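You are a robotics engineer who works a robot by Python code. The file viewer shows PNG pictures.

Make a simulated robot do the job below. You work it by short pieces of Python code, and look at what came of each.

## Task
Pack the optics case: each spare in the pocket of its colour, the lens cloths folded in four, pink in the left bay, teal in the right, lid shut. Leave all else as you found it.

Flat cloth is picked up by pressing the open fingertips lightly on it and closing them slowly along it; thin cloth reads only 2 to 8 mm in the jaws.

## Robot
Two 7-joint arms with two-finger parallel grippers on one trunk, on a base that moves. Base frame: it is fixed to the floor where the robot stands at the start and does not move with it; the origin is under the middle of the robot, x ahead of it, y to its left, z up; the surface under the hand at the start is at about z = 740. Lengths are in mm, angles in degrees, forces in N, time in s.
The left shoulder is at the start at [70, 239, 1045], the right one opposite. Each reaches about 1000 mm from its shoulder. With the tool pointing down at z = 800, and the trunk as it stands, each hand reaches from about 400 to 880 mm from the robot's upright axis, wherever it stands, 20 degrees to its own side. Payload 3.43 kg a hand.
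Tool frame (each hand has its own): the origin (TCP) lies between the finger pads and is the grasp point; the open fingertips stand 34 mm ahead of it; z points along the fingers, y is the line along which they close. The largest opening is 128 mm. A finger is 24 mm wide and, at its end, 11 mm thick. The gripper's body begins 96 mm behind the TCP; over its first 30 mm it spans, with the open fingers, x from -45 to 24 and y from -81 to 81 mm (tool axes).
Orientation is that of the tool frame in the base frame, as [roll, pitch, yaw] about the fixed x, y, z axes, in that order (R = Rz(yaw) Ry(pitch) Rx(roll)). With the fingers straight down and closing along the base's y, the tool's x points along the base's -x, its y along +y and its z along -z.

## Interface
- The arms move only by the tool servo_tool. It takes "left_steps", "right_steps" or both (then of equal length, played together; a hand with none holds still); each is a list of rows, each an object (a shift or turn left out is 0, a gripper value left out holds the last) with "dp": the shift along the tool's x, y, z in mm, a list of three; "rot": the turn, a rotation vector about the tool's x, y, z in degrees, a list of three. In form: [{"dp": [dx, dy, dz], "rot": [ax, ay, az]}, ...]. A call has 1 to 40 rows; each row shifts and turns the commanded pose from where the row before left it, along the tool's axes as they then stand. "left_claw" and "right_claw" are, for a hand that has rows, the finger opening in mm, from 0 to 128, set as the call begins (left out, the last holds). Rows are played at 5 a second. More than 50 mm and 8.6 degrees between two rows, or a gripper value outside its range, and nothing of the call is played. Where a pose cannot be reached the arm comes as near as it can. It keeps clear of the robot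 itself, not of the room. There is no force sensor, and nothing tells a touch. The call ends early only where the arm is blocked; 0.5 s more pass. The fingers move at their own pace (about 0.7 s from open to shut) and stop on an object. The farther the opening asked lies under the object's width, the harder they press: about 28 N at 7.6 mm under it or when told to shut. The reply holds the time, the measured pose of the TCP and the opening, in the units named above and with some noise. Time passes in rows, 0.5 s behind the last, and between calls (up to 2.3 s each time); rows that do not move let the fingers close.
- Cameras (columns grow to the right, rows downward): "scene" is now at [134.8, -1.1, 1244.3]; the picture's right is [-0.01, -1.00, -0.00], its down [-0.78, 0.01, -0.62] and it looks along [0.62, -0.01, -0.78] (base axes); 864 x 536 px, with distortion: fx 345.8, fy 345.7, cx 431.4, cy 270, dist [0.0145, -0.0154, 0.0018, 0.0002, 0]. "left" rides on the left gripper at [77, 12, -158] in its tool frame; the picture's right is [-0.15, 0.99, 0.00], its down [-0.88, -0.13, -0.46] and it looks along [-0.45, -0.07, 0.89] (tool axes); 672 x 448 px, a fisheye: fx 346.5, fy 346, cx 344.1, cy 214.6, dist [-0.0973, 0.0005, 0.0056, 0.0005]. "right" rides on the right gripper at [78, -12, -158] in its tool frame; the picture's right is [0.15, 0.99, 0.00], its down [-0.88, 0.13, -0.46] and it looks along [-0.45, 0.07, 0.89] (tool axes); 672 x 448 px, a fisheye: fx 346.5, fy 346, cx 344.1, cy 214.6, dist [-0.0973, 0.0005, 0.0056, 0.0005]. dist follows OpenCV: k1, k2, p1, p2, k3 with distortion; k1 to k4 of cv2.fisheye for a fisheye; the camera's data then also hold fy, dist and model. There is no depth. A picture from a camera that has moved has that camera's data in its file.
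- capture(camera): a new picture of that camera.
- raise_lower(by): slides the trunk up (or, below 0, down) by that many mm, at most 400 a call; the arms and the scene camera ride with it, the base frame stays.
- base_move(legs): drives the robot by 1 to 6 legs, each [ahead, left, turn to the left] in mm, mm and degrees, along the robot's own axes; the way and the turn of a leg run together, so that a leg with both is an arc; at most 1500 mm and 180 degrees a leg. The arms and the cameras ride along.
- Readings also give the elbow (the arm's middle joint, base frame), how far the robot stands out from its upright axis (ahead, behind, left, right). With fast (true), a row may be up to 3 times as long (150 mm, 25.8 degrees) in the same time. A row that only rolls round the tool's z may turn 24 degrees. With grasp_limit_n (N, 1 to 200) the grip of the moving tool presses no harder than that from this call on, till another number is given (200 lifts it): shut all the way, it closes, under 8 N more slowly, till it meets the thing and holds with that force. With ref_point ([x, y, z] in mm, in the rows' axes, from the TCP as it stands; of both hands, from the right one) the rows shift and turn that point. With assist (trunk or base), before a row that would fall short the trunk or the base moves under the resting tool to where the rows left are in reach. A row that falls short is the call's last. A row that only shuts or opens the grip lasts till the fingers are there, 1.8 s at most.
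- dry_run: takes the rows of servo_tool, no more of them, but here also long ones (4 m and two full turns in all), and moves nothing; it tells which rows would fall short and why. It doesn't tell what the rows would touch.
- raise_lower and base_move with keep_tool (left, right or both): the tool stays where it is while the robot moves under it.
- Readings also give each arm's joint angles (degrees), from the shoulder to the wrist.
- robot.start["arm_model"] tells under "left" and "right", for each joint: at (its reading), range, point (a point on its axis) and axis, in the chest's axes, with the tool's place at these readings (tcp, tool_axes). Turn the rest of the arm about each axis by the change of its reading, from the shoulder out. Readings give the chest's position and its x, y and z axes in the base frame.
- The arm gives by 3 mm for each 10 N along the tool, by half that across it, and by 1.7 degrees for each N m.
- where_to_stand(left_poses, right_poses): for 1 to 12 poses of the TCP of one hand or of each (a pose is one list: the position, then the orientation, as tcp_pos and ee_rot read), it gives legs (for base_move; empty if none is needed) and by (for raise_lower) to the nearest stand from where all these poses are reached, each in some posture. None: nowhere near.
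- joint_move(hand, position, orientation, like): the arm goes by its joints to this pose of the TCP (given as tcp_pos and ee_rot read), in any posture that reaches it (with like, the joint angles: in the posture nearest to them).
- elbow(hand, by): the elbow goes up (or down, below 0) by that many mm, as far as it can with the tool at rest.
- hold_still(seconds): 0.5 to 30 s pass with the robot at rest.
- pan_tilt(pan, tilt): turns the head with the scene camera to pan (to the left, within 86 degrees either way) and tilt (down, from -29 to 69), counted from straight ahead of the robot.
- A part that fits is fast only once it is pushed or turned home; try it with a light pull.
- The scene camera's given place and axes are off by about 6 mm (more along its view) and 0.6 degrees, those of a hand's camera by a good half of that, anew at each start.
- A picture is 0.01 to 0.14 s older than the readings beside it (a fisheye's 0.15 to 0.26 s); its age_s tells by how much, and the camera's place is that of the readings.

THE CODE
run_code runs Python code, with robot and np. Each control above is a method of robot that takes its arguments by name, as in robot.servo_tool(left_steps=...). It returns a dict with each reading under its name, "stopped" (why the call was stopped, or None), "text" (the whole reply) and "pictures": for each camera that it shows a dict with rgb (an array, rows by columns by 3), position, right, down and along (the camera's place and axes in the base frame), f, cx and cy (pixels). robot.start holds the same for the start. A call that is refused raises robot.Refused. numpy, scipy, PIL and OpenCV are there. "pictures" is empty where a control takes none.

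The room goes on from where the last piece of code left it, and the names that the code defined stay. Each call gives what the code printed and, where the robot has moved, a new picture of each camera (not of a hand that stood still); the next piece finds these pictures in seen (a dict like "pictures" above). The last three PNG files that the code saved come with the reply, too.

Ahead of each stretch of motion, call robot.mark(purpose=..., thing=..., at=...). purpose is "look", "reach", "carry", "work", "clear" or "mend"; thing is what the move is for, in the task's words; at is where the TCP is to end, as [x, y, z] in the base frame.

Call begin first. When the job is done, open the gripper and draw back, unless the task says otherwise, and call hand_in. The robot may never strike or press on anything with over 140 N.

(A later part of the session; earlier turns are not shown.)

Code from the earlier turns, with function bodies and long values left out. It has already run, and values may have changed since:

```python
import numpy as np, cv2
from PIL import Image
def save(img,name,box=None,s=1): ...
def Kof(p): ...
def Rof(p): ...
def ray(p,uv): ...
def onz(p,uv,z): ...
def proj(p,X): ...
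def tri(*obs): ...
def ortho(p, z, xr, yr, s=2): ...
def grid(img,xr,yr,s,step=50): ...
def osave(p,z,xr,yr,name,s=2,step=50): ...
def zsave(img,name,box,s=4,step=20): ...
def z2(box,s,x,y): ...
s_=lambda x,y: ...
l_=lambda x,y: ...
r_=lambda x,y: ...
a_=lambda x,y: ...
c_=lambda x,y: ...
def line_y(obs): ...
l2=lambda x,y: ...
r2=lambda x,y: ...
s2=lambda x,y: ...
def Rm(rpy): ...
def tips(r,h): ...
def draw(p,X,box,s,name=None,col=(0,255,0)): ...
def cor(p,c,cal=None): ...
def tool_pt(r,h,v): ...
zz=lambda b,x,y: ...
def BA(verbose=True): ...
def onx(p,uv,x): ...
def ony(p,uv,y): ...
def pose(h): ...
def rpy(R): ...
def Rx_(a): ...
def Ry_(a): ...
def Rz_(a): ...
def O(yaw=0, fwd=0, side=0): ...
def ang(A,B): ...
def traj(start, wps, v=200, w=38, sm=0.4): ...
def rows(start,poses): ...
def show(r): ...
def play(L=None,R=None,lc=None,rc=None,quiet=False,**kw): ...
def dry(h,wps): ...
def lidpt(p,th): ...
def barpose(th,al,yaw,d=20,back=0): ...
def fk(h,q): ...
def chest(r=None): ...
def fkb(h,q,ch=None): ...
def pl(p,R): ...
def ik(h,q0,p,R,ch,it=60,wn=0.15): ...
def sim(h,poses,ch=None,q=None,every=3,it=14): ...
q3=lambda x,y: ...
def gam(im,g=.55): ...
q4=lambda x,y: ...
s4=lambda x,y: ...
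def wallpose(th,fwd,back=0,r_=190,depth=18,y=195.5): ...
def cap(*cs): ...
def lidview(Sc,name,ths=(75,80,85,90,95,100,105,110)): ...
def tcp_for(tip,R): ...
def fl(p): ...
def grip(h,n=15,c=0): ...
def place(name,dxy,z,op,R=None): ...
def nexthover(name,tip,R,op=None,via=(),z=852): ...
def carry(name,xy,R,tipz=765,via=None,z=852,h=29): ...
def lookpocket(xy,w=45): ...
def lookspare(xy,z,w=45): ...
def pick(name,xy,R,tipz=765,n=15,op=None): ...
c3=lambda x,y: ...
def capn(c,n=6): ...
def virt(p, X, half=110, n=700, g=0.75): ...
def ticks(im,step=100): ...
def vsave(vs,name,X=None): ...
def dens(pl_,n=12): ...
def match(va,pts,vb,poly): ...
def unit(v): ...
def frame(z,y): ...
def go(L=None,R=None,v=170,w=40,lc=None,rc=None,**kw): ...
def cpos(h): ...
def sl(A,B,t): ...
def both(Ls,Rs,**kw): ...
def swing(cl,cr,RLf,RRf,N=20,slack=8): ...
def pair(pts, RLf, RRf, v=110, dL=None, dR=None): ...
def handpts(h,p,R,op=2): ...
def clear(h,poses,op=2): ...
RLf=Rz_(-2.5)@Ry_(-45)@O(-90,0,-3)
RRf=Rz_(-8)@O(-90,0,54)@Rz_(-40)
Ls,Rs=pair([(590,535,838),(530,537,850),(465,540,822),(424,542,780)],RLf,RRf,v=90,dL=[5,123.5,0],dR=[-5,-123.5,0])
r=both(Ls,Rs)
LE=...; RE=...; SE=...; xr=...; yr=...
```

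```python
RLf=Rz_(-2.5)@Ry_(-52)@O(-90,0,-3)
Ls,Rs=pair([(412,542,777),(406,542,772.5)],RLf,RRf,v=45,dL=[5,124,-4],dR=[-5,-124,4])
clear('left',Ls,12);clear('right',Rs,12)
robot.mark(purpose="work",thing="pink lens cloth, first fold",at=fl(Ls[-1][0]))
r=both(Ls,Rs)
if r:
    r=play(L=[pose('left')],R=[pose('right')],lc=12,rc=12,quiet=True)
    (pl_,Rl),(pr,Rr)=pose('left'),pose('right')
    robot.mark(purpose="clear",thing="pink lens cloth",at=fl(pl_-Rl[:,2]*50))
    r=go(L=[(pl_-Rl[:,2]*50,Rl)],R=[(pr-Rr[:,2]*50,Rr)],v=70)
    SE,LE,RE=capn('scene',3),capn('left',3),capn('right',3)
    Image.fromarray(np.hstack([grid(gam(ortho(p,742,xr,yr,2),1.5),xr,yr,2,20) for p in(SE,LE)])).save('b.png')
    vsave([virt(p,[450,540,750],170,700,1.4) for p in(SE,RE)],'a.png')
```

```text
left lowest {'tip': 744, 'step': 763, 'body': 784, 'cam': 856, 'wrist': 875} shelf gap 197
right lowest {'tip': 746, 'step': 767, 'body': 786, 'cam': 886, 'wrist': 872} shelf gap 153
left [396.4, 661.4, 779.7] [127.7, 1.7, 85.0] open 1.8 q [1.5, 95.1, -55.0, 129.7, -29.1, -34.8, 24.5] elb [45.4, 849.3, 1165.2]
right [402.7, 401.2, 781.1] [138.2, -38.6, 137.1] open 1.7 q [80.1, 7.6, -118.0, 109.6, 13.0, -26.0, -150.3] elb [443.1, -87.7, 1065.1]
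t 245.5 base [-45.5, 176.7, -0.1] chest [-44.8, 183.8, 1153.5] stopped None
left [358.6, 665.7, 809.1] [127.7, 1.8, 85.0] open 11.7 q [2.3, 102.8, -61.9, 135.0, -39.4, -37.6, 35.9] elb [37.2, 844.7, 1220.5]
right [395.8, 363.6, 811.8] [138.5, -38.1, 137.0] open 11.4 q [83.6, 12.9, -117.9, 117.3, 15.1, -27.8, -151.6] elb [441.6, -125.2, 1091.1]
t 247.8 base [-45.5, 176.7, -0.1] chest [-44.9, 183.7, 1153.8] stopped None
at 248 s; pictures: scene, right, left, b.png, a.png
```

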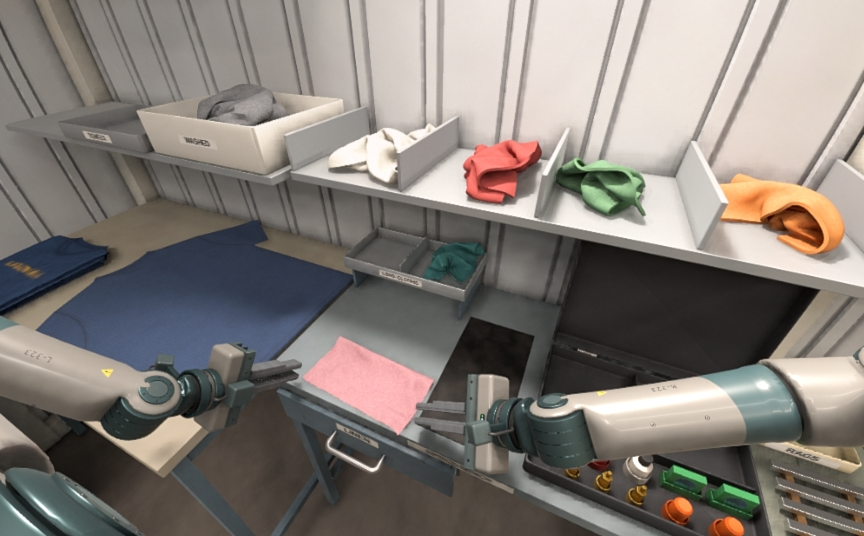

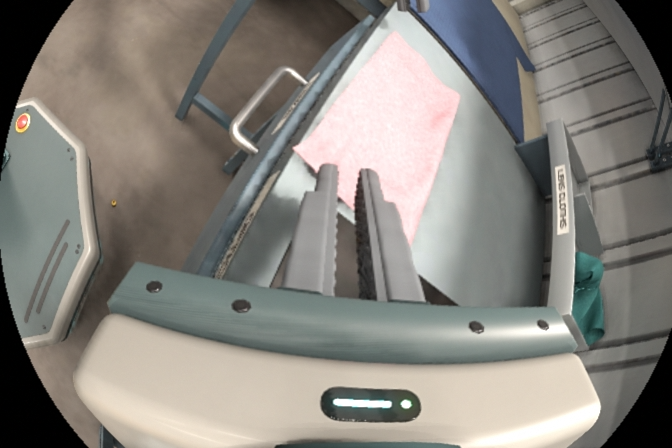

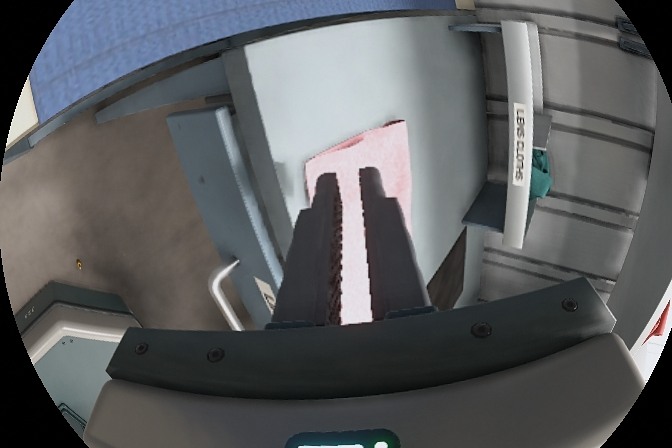

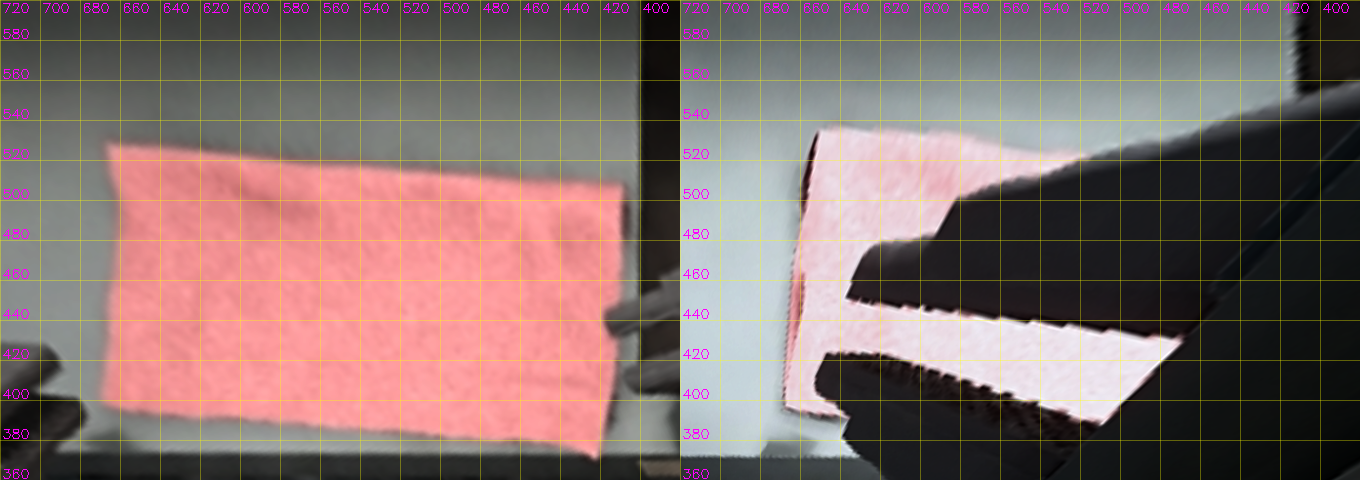

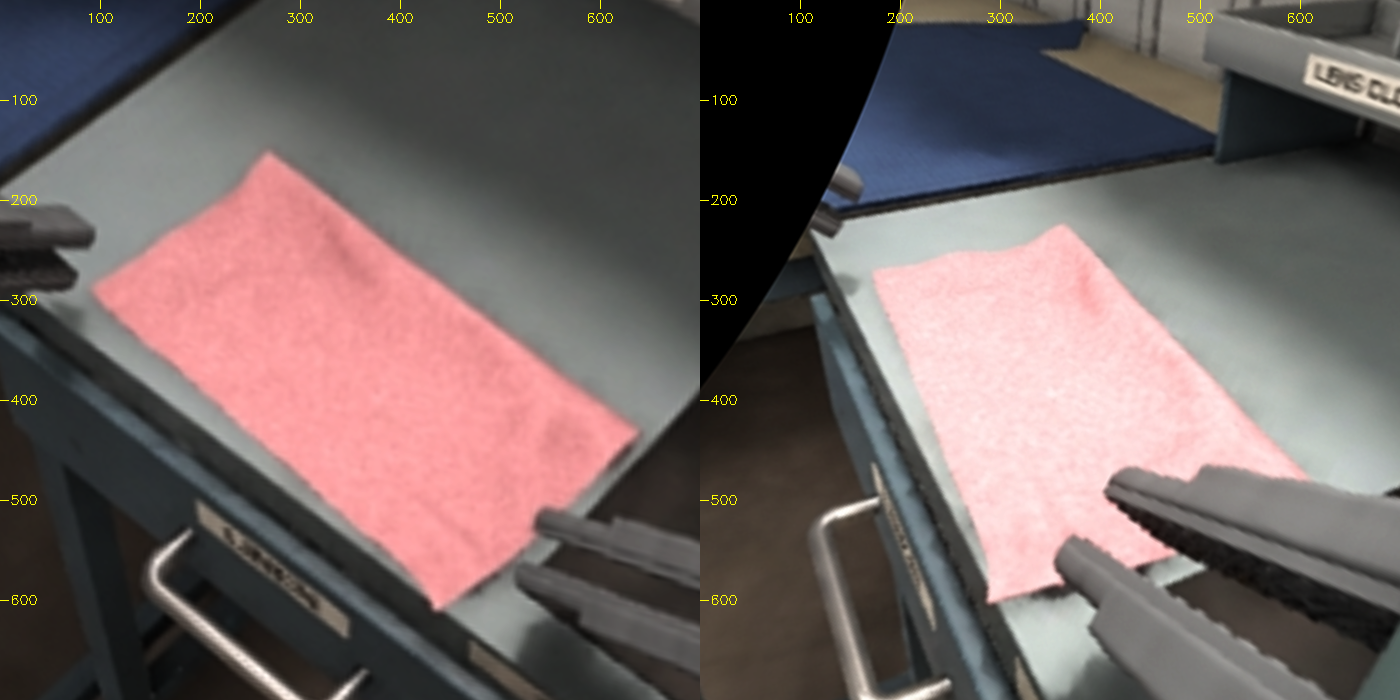

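```python
pl_,Rl=pose('left');pr,Rr=pose('right')
Rv=O(-4);eL=tcp_for([432,424,768],Rv)
RP=Rz_(-10)@O(90,0,60);eR=np.array([385,-90,1000.])
mid=frame(unit(Rr[:,2]+RP[:,2]),[0,-.6,-.8]);print(mid,Rr,RP)
robot.mark(purpose="reach",thing="right end of the pink lens cloth",at=fl(eL))
r=go(L=[(pl_+[15,-10,35],sl(Rl,Rv,.15)),(eL+[0,25,15],sl(Rl,Rv,.92)),(eL,Rv)],R=[((385,150,930),mid),(eR,RP)],v=170,w=42,lc=36)
if r:
    SE,LE=capn('scene',3),capn('left',3)
    xr,yr=(360,560),(370,560)
    Image.fromarray(np.hstack([grid(gam(ortho(p,742,xr,yr,3),1.5),xr,yr,3,20) for p in(SE,LE)])).save('b.png')
```

```text
[[ 1.   0.   0.1]
 [-0.1 -0.6  0.8]
 [ 0.1 -0.8 -0.5]] [[-0.6  0.8  0.1]
 [ 0.5  0.3  0.8]
 [ 0.6  0.5 -0.6]] [[-0.1 -1.   0.2]
 [-0.5  0.2  0.9]
 [-0.9  0.  -0.5]]
NOT RUN left hand would fall short: row 5, 6, 7, 8, 9, 10, 11, 12 (row 5: joint 4 at its end (1 is at the shoulder); short by 12.0 mm and 4.0 degrees; another posture of the arm reaches the last pose; with assist the robot looks for a place from which the rows are in reach)
at 248 s; pictures: scene
```

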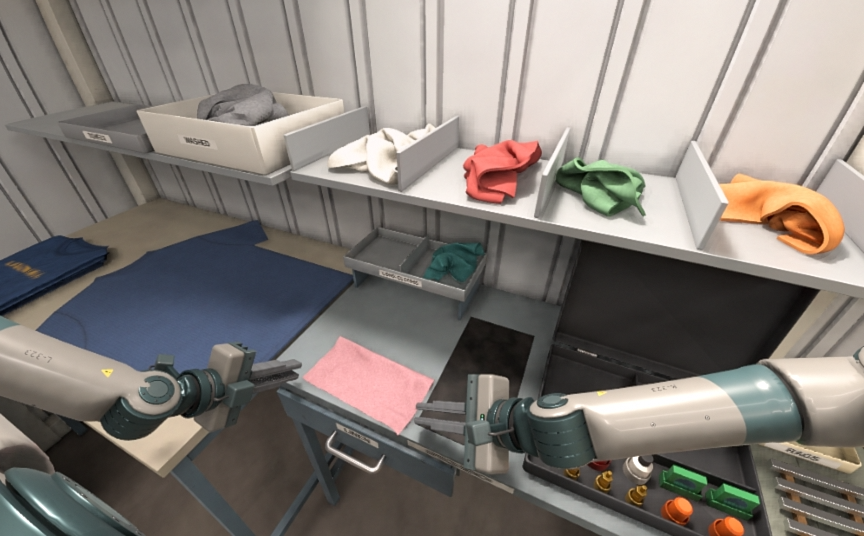

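```python
r=go(L=[(pl_+[55,-15,30],sl(Rl,Rv,.15)),((465,560,835),sl(Rl,Rv,.55)),(eL,Rv)],R=[((400,150,930),mid),(eR,RP)],v=170,w=42,lc=36)
if r:
    SE,LE=capn('scene',3),capn('left',3)
    xr,yr=(360,560),(370,560)
    Image.fromarray(np.hstack([grid(gam(ortho(p,742,xr,yr,3),1.5),xr,yr,3,20) for p in(SE,LE)])).save('b.png')
```

```text
left [432.8, 425.6, 801.3] [179.9, -0.2, 176.0] open 35.5 q [43.1, 43.7, -48.4, 124.1, 65.1, -111.2, 59.6] elb [263.7, 697.0, 930.0]
right [384.0, -93.1, 999.1] [-179.8, 60.3, -100.1] open 11.4 q [81.4, 88.2, -87.9, 128.6, 137.1, -44.5, -64.1] elb [66.8, -486.2, 1148.2]
t 254.7 base [-45.5, 176.7, -0.1] chest [-44.2, 179.3, 1155.3] stopped None
at 255 s; pictures: scene, right, left, b.png
```

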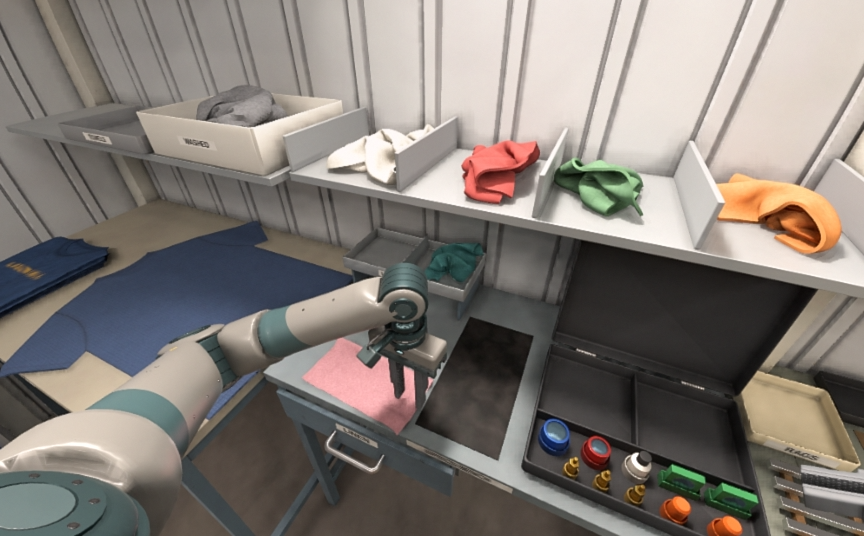

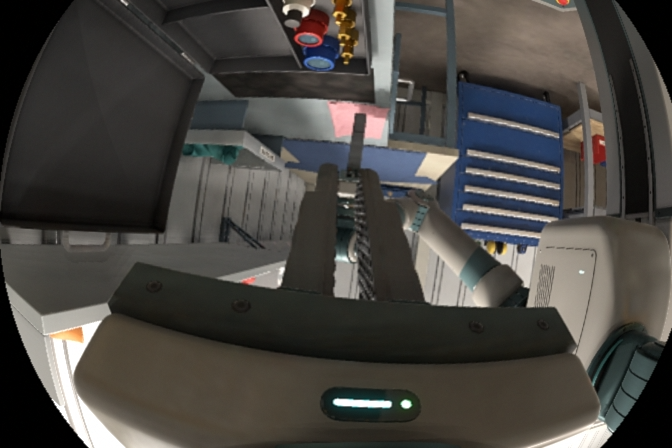

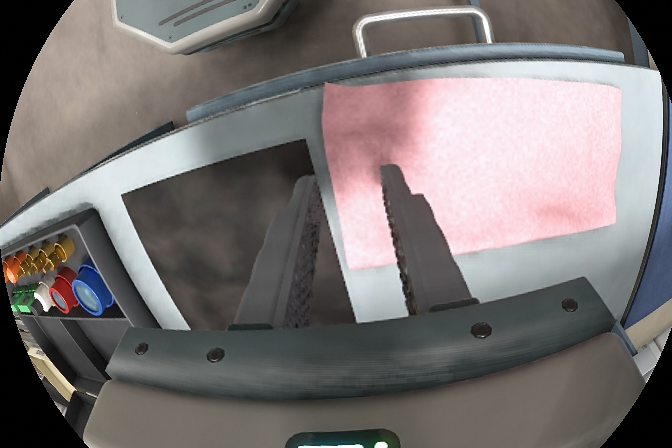

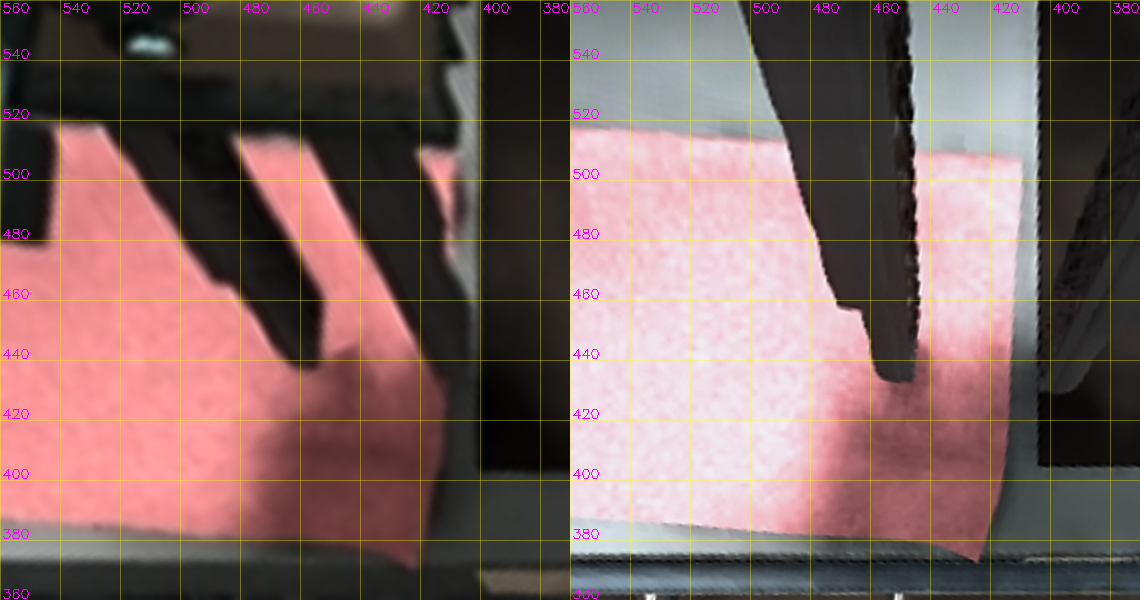

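```python
robot.mark(purpose="work",thing="pink lens cloth, lining up the first fold",at=fl(tcp_for([456,424,741.5],Rv)))
r=go(L=[(tcp_for([436,425,750],Rv),Rv,50),(tcp_for([436,425,741.3],Rv),Rv,25)])
r=go(L=[(tcp_for([456,424,741.3],Rv),Rv,20)])
SE,LE=capn('scene',3),capn('left',3)
xr,yr=(360,560),(380,690)
Image.fromarray(np.vstack([grid(gam(ortho(p,742,xr,yr,3),1.5),xr,yr,3,20) for p in(SE,LE)])).save('b.png')
```

```text
left [435.3, 423.8, 776.6] [179.9, 0.2, 176.1] open 35.4 q [48.3, 47.3, -60.1, 122.6, 64.9, -101.4, 61.6] elb [269.1, 713.5, 960.7]
right [383.9, -93.2, 999.1] [-179.9, 60.1, -100.2] open 11.4 q [81.4, 88.2, -87.9, 128.6, 137.1, -44.5, -64.0] elb [66.8, -486.2, 1148.2]
t 256.1 base [-45.5, 176.7, -0.1] chest [-44.2, 179.2, 1155.3] stopped None
left [454.8, 424.4, 776.4] [-179.8, -0.2, 175.7] open 35.7 q [49.4, 46.1, -59.9, 118.7, 65.6, -101.0, 58.7] elb [276.0, 706.4, 962.7]
right [382.6, -92.4, 999.6] [-179.8, 60.1, -100.2] open 11.4 q [81.4, 88.1, -87.9, 128.5, 137.1, -44.5, -64.1] elb [68.8, -482.8, 1150.6]
t 257.9 base [-45.6, 176.7, -0.1] chest [-44.7, 180.3, 1155.8] stopped None
at 258 s; pictures: scene, left, b.png
```

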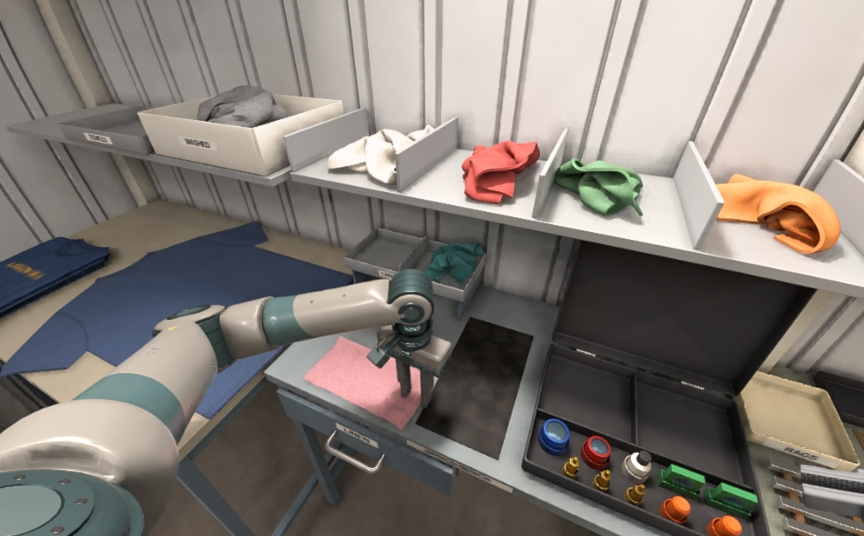

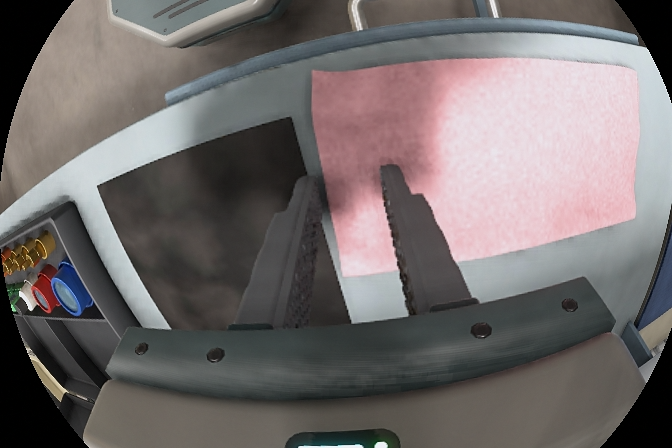

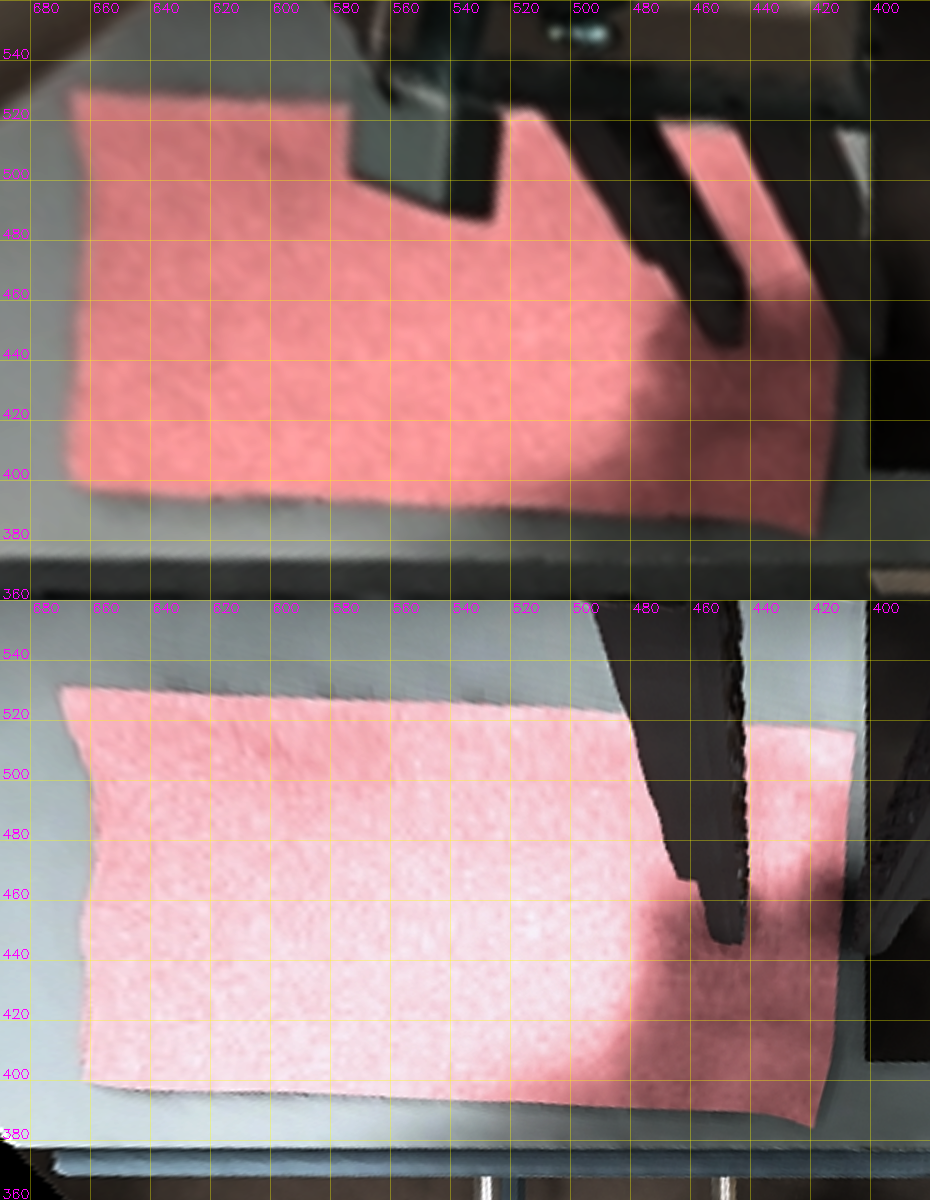

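```python
Rv2=O(-4,0,3)
g=tcp_for([453,425,739.5],Rv2)
robot.mark(purpose="reach",thing="right end of the pink lens cloth",at=fl(g))
r=go(L=[(g,Rv2,20)])
r=play(L=[pose('left')]*2,lc=0,grasp_limit_n=7,quiet=True);print(r['left_opening'])
r=play(L=[pose('left')],lc=0,grasp_limit_n=25)
SE,LE,RE=capn('scene',3),capn('left',3),capn('right',3)
vsave([virt(p,[450,430,750],80,600,1.3) for p in(SE,LE,RE)],'a.png')
```

```text
left [453.8, 421.8, 776.0] [177.5, -0.2, 176.1] open 35.4 q [50.3, 44.8, -61.1, 118.9, 64.2, -103.6, 60.4] elb [280.8, 700.5, 959.1]
right [382.4, -92.6, 999.6] [-179.8, 60.2, -100.2] open 11.4 q [81.4, 88.1, -88.0, 128.4, 137.2, -44.5, -64.1] elb [68.8, -482.8, 1150.6]
t 258.7 base [-45.5, 176.7, -0.1] chest [-45.1, 180.1, 1155.8] stopped None
25.4
left [455.0, 420.8, 775.2] [177.2, 0.0, 176.2] open 0.1 q [51.0, 44.8, -62.3, 118.9, 64.1, -103.2, 61.1] elb [287.3, 703.0, 960.2]
right [382.4, -92.9, 1000.0] [-179.9, 60.2, -100.2] open 11.4 q [81.5, 88.1, -87.9, 128.5, 137.1, -44.6, -63.9] elb [68.8, -482.8, 1150.6]
t 265.1 base [-45.5, 176.8, -0.1] chest [-44.9, 178.9, 1154.7] stopped None
at 265 s; pictures: scene, left, a.png
```

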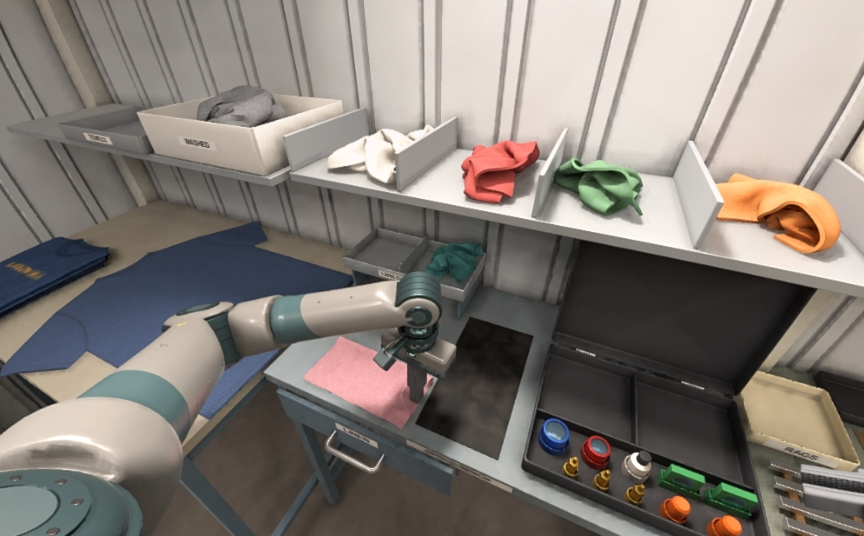

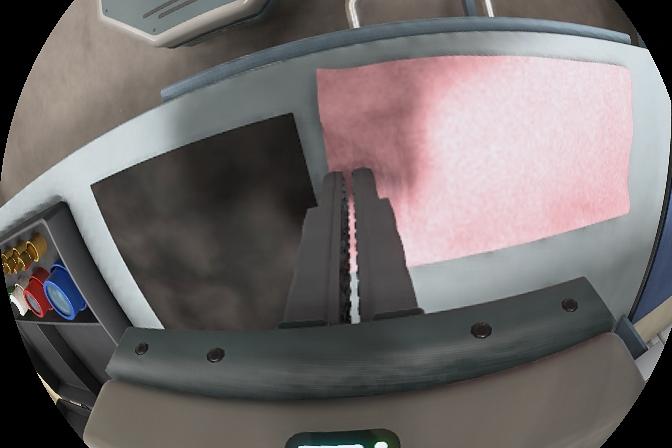

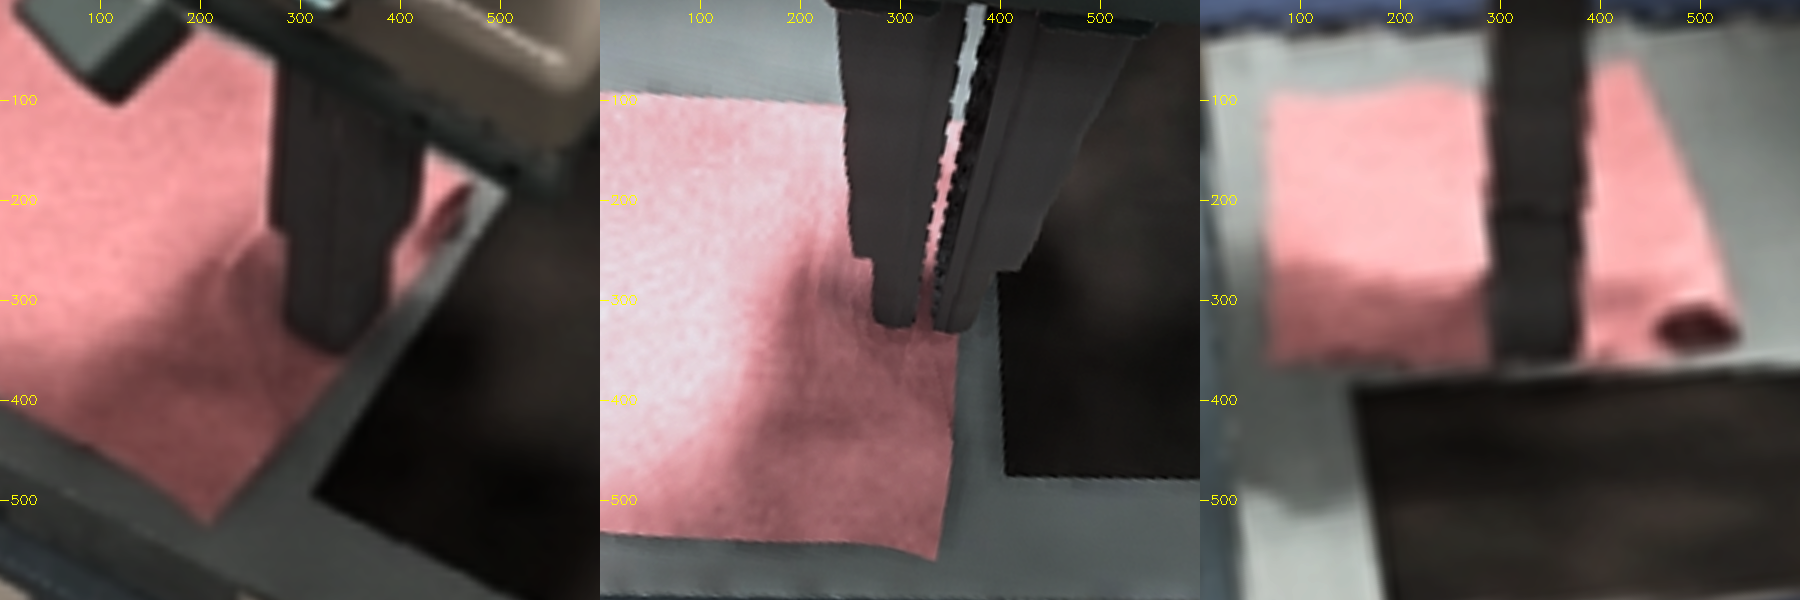

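```python
def slowclose(h,steps,n=25):
    for c in steps:
        r=play(**{h[0].upper():[pose(h)],h[0]+'c':c},grasp_limit_n=n,quiet=True)
    return r
g=tcp_for([451,447,750],Rv)
robot.mark(purpose="mend",thing="right end of the pink lens cloth",at=fl(g-[0,0,10]))
p,R=pose('left')
r=go(L=[(p+[0,2,10],Rv,40)],quiet=True)
r=go(L=[(g,Rv,50)],lc=42,quiet=True)
r=go(L=[(g-[0,0,10],Rv,20)]);
r=slowclose('left',[32,22,12,0]);show(r)
SE,LE,RE=capn('scene',3),capn('left',3),capn('right',3)
vsave([virt(p,[450,440,750],80,600,1.3) for p in(SE,LE,RE)],'a.png')
```

```text
left [451.2, 448.5, 774.4] [-179.8, 0.3, 176.1] open 42.1 q [48.9, 49.8, -59.8, 119.8, 66.0, -98.9, 57.3] elb [261.2, 725.7, 971.5]
right [382.9, -92.5, 999.3] [-179.9, 60.3, -100.1] open 11.4 q [81.5, 88.2, -87.9, 128.6, 137.2, -44.6, -64.0] elb [66.4, -483.7, 1152.2]
t 268.8 base [-45.5, 176.7, -0.1] chest [-44.3, 180.2, 1154.6] stopped None
left [451.0, 448.8, 776.1] [179.7, 0.1, 176.3] open 8.9 q [49.1, 49.6, -59.9, 119.6, 66.1, -99.4, 57.4] elb [260.7, 728.9, 969.9]
right [382.9, -92.3, 999.3] [-179.9, 60.3, -100.1] open 11.4 q [81.5, 88.1, -87.9, 128.5, 137.2, -44.6, -64.0] elb [65.7, -485.5, 1148.9]
t 271.6 base [-45.5, 176.7, -0.1] chest [-43.7, 179.7, 1154.6] stopped None
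at 272 s; pictures: scene, left, a.png
```

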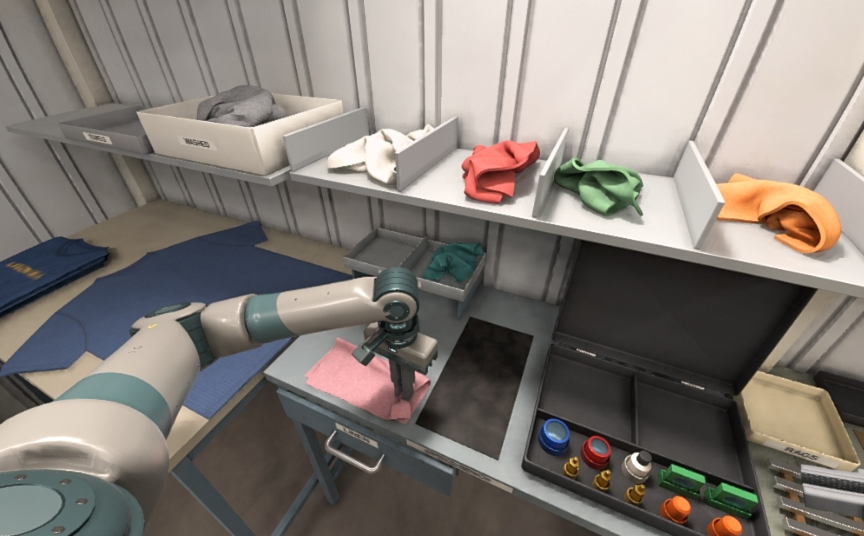

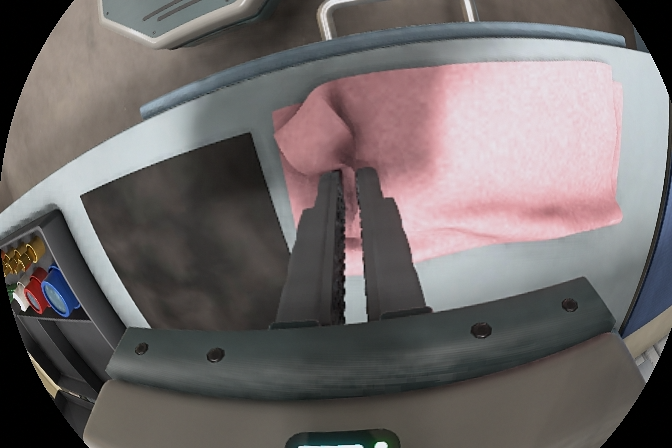

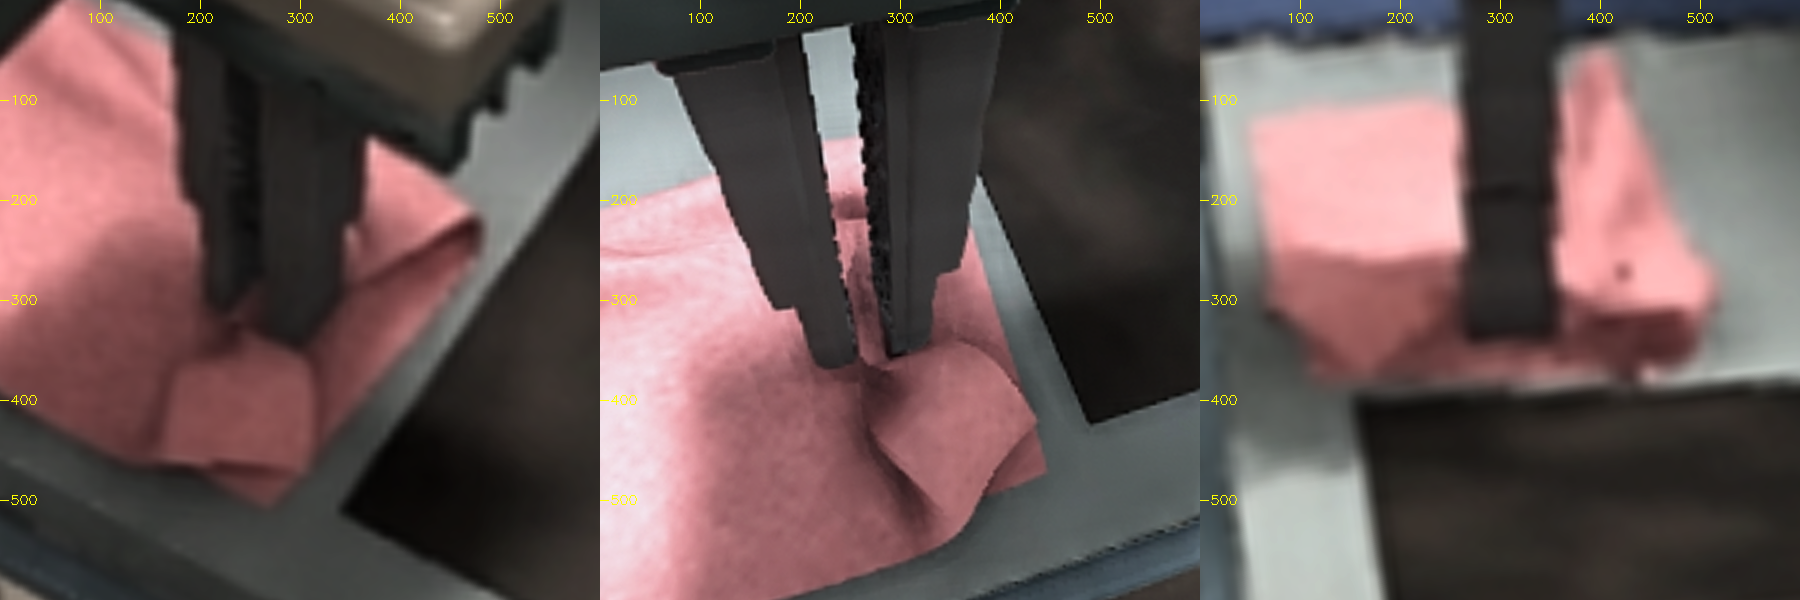

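```python
import inspect
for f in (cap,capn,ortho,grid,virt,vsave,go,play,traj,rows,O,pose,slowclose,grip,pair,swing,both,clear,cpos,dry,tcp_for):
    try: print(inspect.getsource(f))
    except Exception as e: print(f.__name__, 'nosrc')
from PIL import Image
ps=capn('scene',6); pl=capn('left',6); pr=capn('right',4)
print(type(ps), ps.keys() if hasattr(ps,'keys') else None)
Image.fromarray(np.clip(ps['rgb'],0,255).astype(np.uint8)).resize((1728,1072),Image.LANCZOS).save('s.png')
Image.fromarray(np.clip(pl['rgb'],0,255).astype(np.uint8)).resize((1344,896),Image.LANCZOS).save('l.png')
Image.fromarray(np.clip(pr['rgb'],0,255).astype(np.uint8)).resize((1344,896),Image.LANCZOS).save('r.png')
```

```text
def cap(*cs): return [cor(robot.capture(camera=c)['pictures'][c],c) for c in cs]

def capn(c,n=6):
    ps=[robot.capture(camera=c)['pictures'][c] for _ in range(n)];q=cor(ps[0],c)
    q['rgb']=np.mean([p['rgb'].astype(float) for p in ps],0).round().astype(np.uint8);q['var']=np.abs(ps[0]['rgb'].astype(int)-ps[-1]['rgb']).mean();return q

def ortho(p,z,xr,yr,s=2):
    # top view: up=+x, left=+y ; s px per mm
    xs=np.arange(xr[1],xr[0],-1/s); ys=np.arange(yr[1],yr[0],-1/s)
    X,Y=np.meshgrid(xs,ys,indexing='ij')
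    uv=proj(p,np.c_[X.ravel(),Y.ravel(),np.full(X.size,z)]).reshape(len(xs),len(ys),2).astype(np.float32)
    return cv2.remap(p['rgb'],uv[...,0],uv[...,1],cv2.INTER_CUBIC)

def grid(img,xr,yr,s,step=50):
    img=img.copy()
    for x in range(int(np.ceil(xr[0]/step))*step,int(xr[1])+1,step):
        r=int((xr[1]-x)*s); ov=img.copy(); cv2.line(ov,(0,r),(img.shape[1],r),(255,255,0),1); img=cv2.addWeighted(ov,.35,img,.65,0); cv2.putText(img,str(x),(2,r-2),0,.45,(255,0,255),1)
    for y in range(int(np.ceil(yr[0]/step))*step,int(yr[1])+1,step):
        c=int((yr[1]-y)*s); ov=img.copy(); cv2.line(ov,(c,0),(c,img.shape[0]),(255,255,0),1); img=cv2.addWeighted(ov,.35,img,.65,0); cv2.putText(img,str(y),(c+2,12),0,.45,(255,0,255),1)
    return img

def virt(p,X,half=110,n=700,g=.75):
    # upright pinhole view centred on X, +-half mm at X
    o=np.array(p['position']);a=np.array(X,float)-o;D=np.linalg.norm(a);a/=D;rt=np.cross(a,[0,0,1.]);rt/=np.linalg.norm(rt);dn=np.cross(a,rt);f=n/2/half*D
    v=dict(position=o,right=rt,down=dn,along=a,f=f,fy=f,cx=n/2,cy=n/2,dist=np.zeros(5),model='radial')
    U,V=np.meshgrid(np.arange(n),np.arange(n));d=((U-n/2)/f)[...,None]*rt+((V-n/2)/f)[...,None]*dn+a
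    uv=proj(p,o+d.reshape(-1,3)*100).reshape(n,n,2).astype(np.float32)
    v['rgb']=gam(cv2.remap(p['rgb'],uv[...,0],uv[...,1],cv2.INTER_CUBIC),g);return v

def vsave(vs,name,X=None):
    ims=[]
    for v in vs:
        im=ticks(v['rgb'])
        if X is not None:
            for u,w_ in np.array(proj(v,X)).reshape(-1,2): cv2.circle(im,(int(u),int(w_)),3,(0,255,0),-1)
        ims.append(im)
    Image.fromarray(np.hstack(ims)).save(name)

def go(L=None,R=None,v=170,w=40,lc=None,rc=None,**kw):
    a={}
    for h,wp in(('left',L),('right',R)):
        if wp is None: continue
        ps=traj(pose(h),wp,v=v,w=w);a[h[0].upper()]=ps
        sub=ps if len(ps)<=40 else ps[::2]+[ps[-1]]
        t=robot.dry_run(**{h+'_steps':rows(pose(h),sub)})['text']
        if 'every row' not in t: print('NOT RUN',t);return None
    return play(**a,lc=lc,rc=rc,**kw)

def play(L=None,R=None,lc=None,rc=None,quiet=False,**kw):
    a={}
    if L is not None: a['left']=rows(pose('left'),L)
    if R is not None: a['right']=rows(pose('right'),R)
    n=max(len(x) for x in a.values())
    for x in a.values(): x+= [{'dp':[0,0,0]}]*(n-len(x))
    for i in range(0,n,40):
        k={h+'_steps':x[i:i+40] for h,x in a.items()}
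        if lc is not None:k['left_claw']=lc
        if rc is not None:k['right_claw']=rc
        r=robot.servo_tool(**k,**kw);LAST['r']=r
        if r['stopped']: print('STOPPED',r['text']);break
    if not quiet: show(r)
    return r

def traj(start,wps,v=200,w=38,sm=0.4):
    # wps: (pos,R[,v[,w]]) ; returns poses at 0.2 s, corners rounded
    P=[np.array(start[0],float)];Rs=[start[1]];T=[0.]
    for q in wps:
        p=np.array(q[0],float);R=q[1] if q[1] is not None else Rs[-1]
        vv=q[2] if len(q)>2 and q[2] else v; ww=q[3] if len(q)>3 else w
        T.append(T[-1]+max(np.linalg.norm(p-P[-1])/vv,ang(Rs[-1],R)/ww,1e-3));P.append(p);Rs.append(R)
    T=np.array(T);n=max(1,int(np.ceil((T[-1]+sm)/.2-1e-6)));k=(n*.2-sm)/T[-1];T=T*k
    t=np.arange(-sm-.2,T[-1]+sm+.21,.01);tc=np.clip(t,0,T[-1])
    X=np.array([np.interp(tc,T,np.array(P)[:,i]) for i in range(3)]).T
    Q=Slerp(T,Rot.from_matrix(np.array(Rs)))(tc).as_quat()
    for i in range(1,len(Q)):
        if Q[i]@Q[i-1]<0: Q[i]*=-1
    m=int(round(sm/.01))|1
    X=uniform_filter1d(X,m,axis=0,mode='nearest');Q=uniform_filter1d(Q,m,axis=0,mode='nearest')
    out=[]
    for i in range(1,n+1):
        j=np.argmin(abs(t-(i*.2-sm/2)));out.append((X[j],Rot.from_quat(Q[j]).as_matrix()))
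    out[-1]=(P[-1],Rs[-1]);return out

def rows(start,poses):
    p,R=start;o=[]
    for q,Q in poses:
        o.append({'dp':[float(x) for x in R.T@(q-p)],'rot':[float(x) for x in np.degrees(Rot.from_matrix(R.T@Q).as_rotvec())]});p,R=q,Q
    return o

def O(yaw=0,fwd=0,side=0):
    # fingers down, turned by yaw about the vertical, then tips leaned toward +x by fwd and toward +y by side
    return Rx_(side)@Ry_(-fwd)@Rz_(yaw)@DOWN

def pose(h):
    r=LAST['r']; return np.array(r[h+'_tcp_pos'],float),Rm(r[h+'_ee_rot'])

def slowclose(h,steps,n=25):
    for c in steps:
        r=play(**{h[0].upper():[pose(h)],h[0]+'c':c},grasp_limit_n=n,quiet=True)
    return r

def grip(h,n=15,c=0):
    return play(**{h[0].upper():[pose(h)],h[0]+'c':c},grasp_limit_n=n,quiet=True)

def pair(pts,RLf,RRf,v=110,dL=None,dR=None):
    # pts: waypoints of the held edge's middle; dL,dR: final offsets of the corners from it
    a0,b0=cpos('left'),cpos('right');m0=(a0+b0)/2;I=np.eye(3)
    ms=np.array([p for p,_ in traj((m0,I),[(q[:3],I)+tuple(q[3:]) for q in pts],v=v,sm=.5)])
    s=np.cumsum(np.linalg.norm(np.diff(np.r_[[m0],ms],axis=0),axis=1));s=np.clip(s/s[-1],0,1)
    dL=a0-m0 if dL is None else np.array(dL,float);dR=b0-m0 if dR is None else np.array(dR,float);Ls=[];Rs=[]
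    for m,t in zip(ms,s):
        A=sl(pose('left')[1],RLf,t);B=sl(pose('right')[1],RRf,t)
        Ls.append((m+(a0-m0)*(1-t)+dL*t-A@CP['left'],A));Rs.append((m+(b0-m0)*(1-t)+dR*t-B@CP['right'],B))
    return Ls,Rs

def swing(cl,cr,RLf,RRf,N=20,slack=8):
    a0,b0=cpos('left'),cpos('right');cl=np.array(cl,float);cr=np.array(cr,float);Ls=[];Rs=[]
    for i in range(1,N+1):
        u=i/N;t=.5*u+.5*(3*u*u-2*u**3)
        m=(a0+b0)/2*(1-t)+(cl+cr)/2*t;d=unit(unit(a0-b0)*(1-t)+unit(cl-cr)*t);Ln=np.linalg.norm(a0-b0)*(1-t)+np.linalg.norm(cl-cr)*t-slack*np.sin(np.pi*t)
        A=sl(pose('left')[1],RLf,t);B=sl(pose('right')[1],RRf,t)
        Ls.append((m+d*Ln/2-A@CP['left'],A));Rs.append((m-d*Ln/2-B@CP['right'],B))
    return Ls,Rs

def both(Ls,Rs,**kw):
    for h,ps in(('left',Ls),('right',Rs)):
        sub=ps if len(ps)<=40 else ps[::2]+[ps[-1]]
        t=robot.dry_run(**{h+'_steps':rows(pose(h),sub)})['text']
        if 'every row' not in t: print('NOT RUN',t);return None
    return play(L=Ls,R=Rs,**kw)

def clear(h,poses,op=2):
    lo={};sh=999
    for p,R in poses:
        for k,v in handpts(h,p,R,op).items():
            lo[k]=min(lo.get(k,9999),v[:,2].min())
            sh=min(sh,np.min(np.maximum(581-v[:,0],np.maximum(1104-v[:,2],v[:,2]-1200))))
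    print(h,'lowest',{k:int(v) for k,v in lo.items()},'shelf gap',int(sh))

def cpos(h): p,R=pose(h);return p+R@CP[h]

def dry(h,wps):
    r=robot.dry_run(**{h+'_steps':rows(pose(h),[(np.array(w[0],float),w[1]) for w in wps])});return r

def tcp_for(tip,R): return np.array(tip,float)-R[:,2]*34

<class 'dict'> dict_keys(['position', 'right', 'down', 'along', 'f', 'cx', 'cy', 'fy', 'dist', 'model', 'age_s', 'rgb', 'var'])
at 272 s; pictures: s.png, l.png, r.png
```

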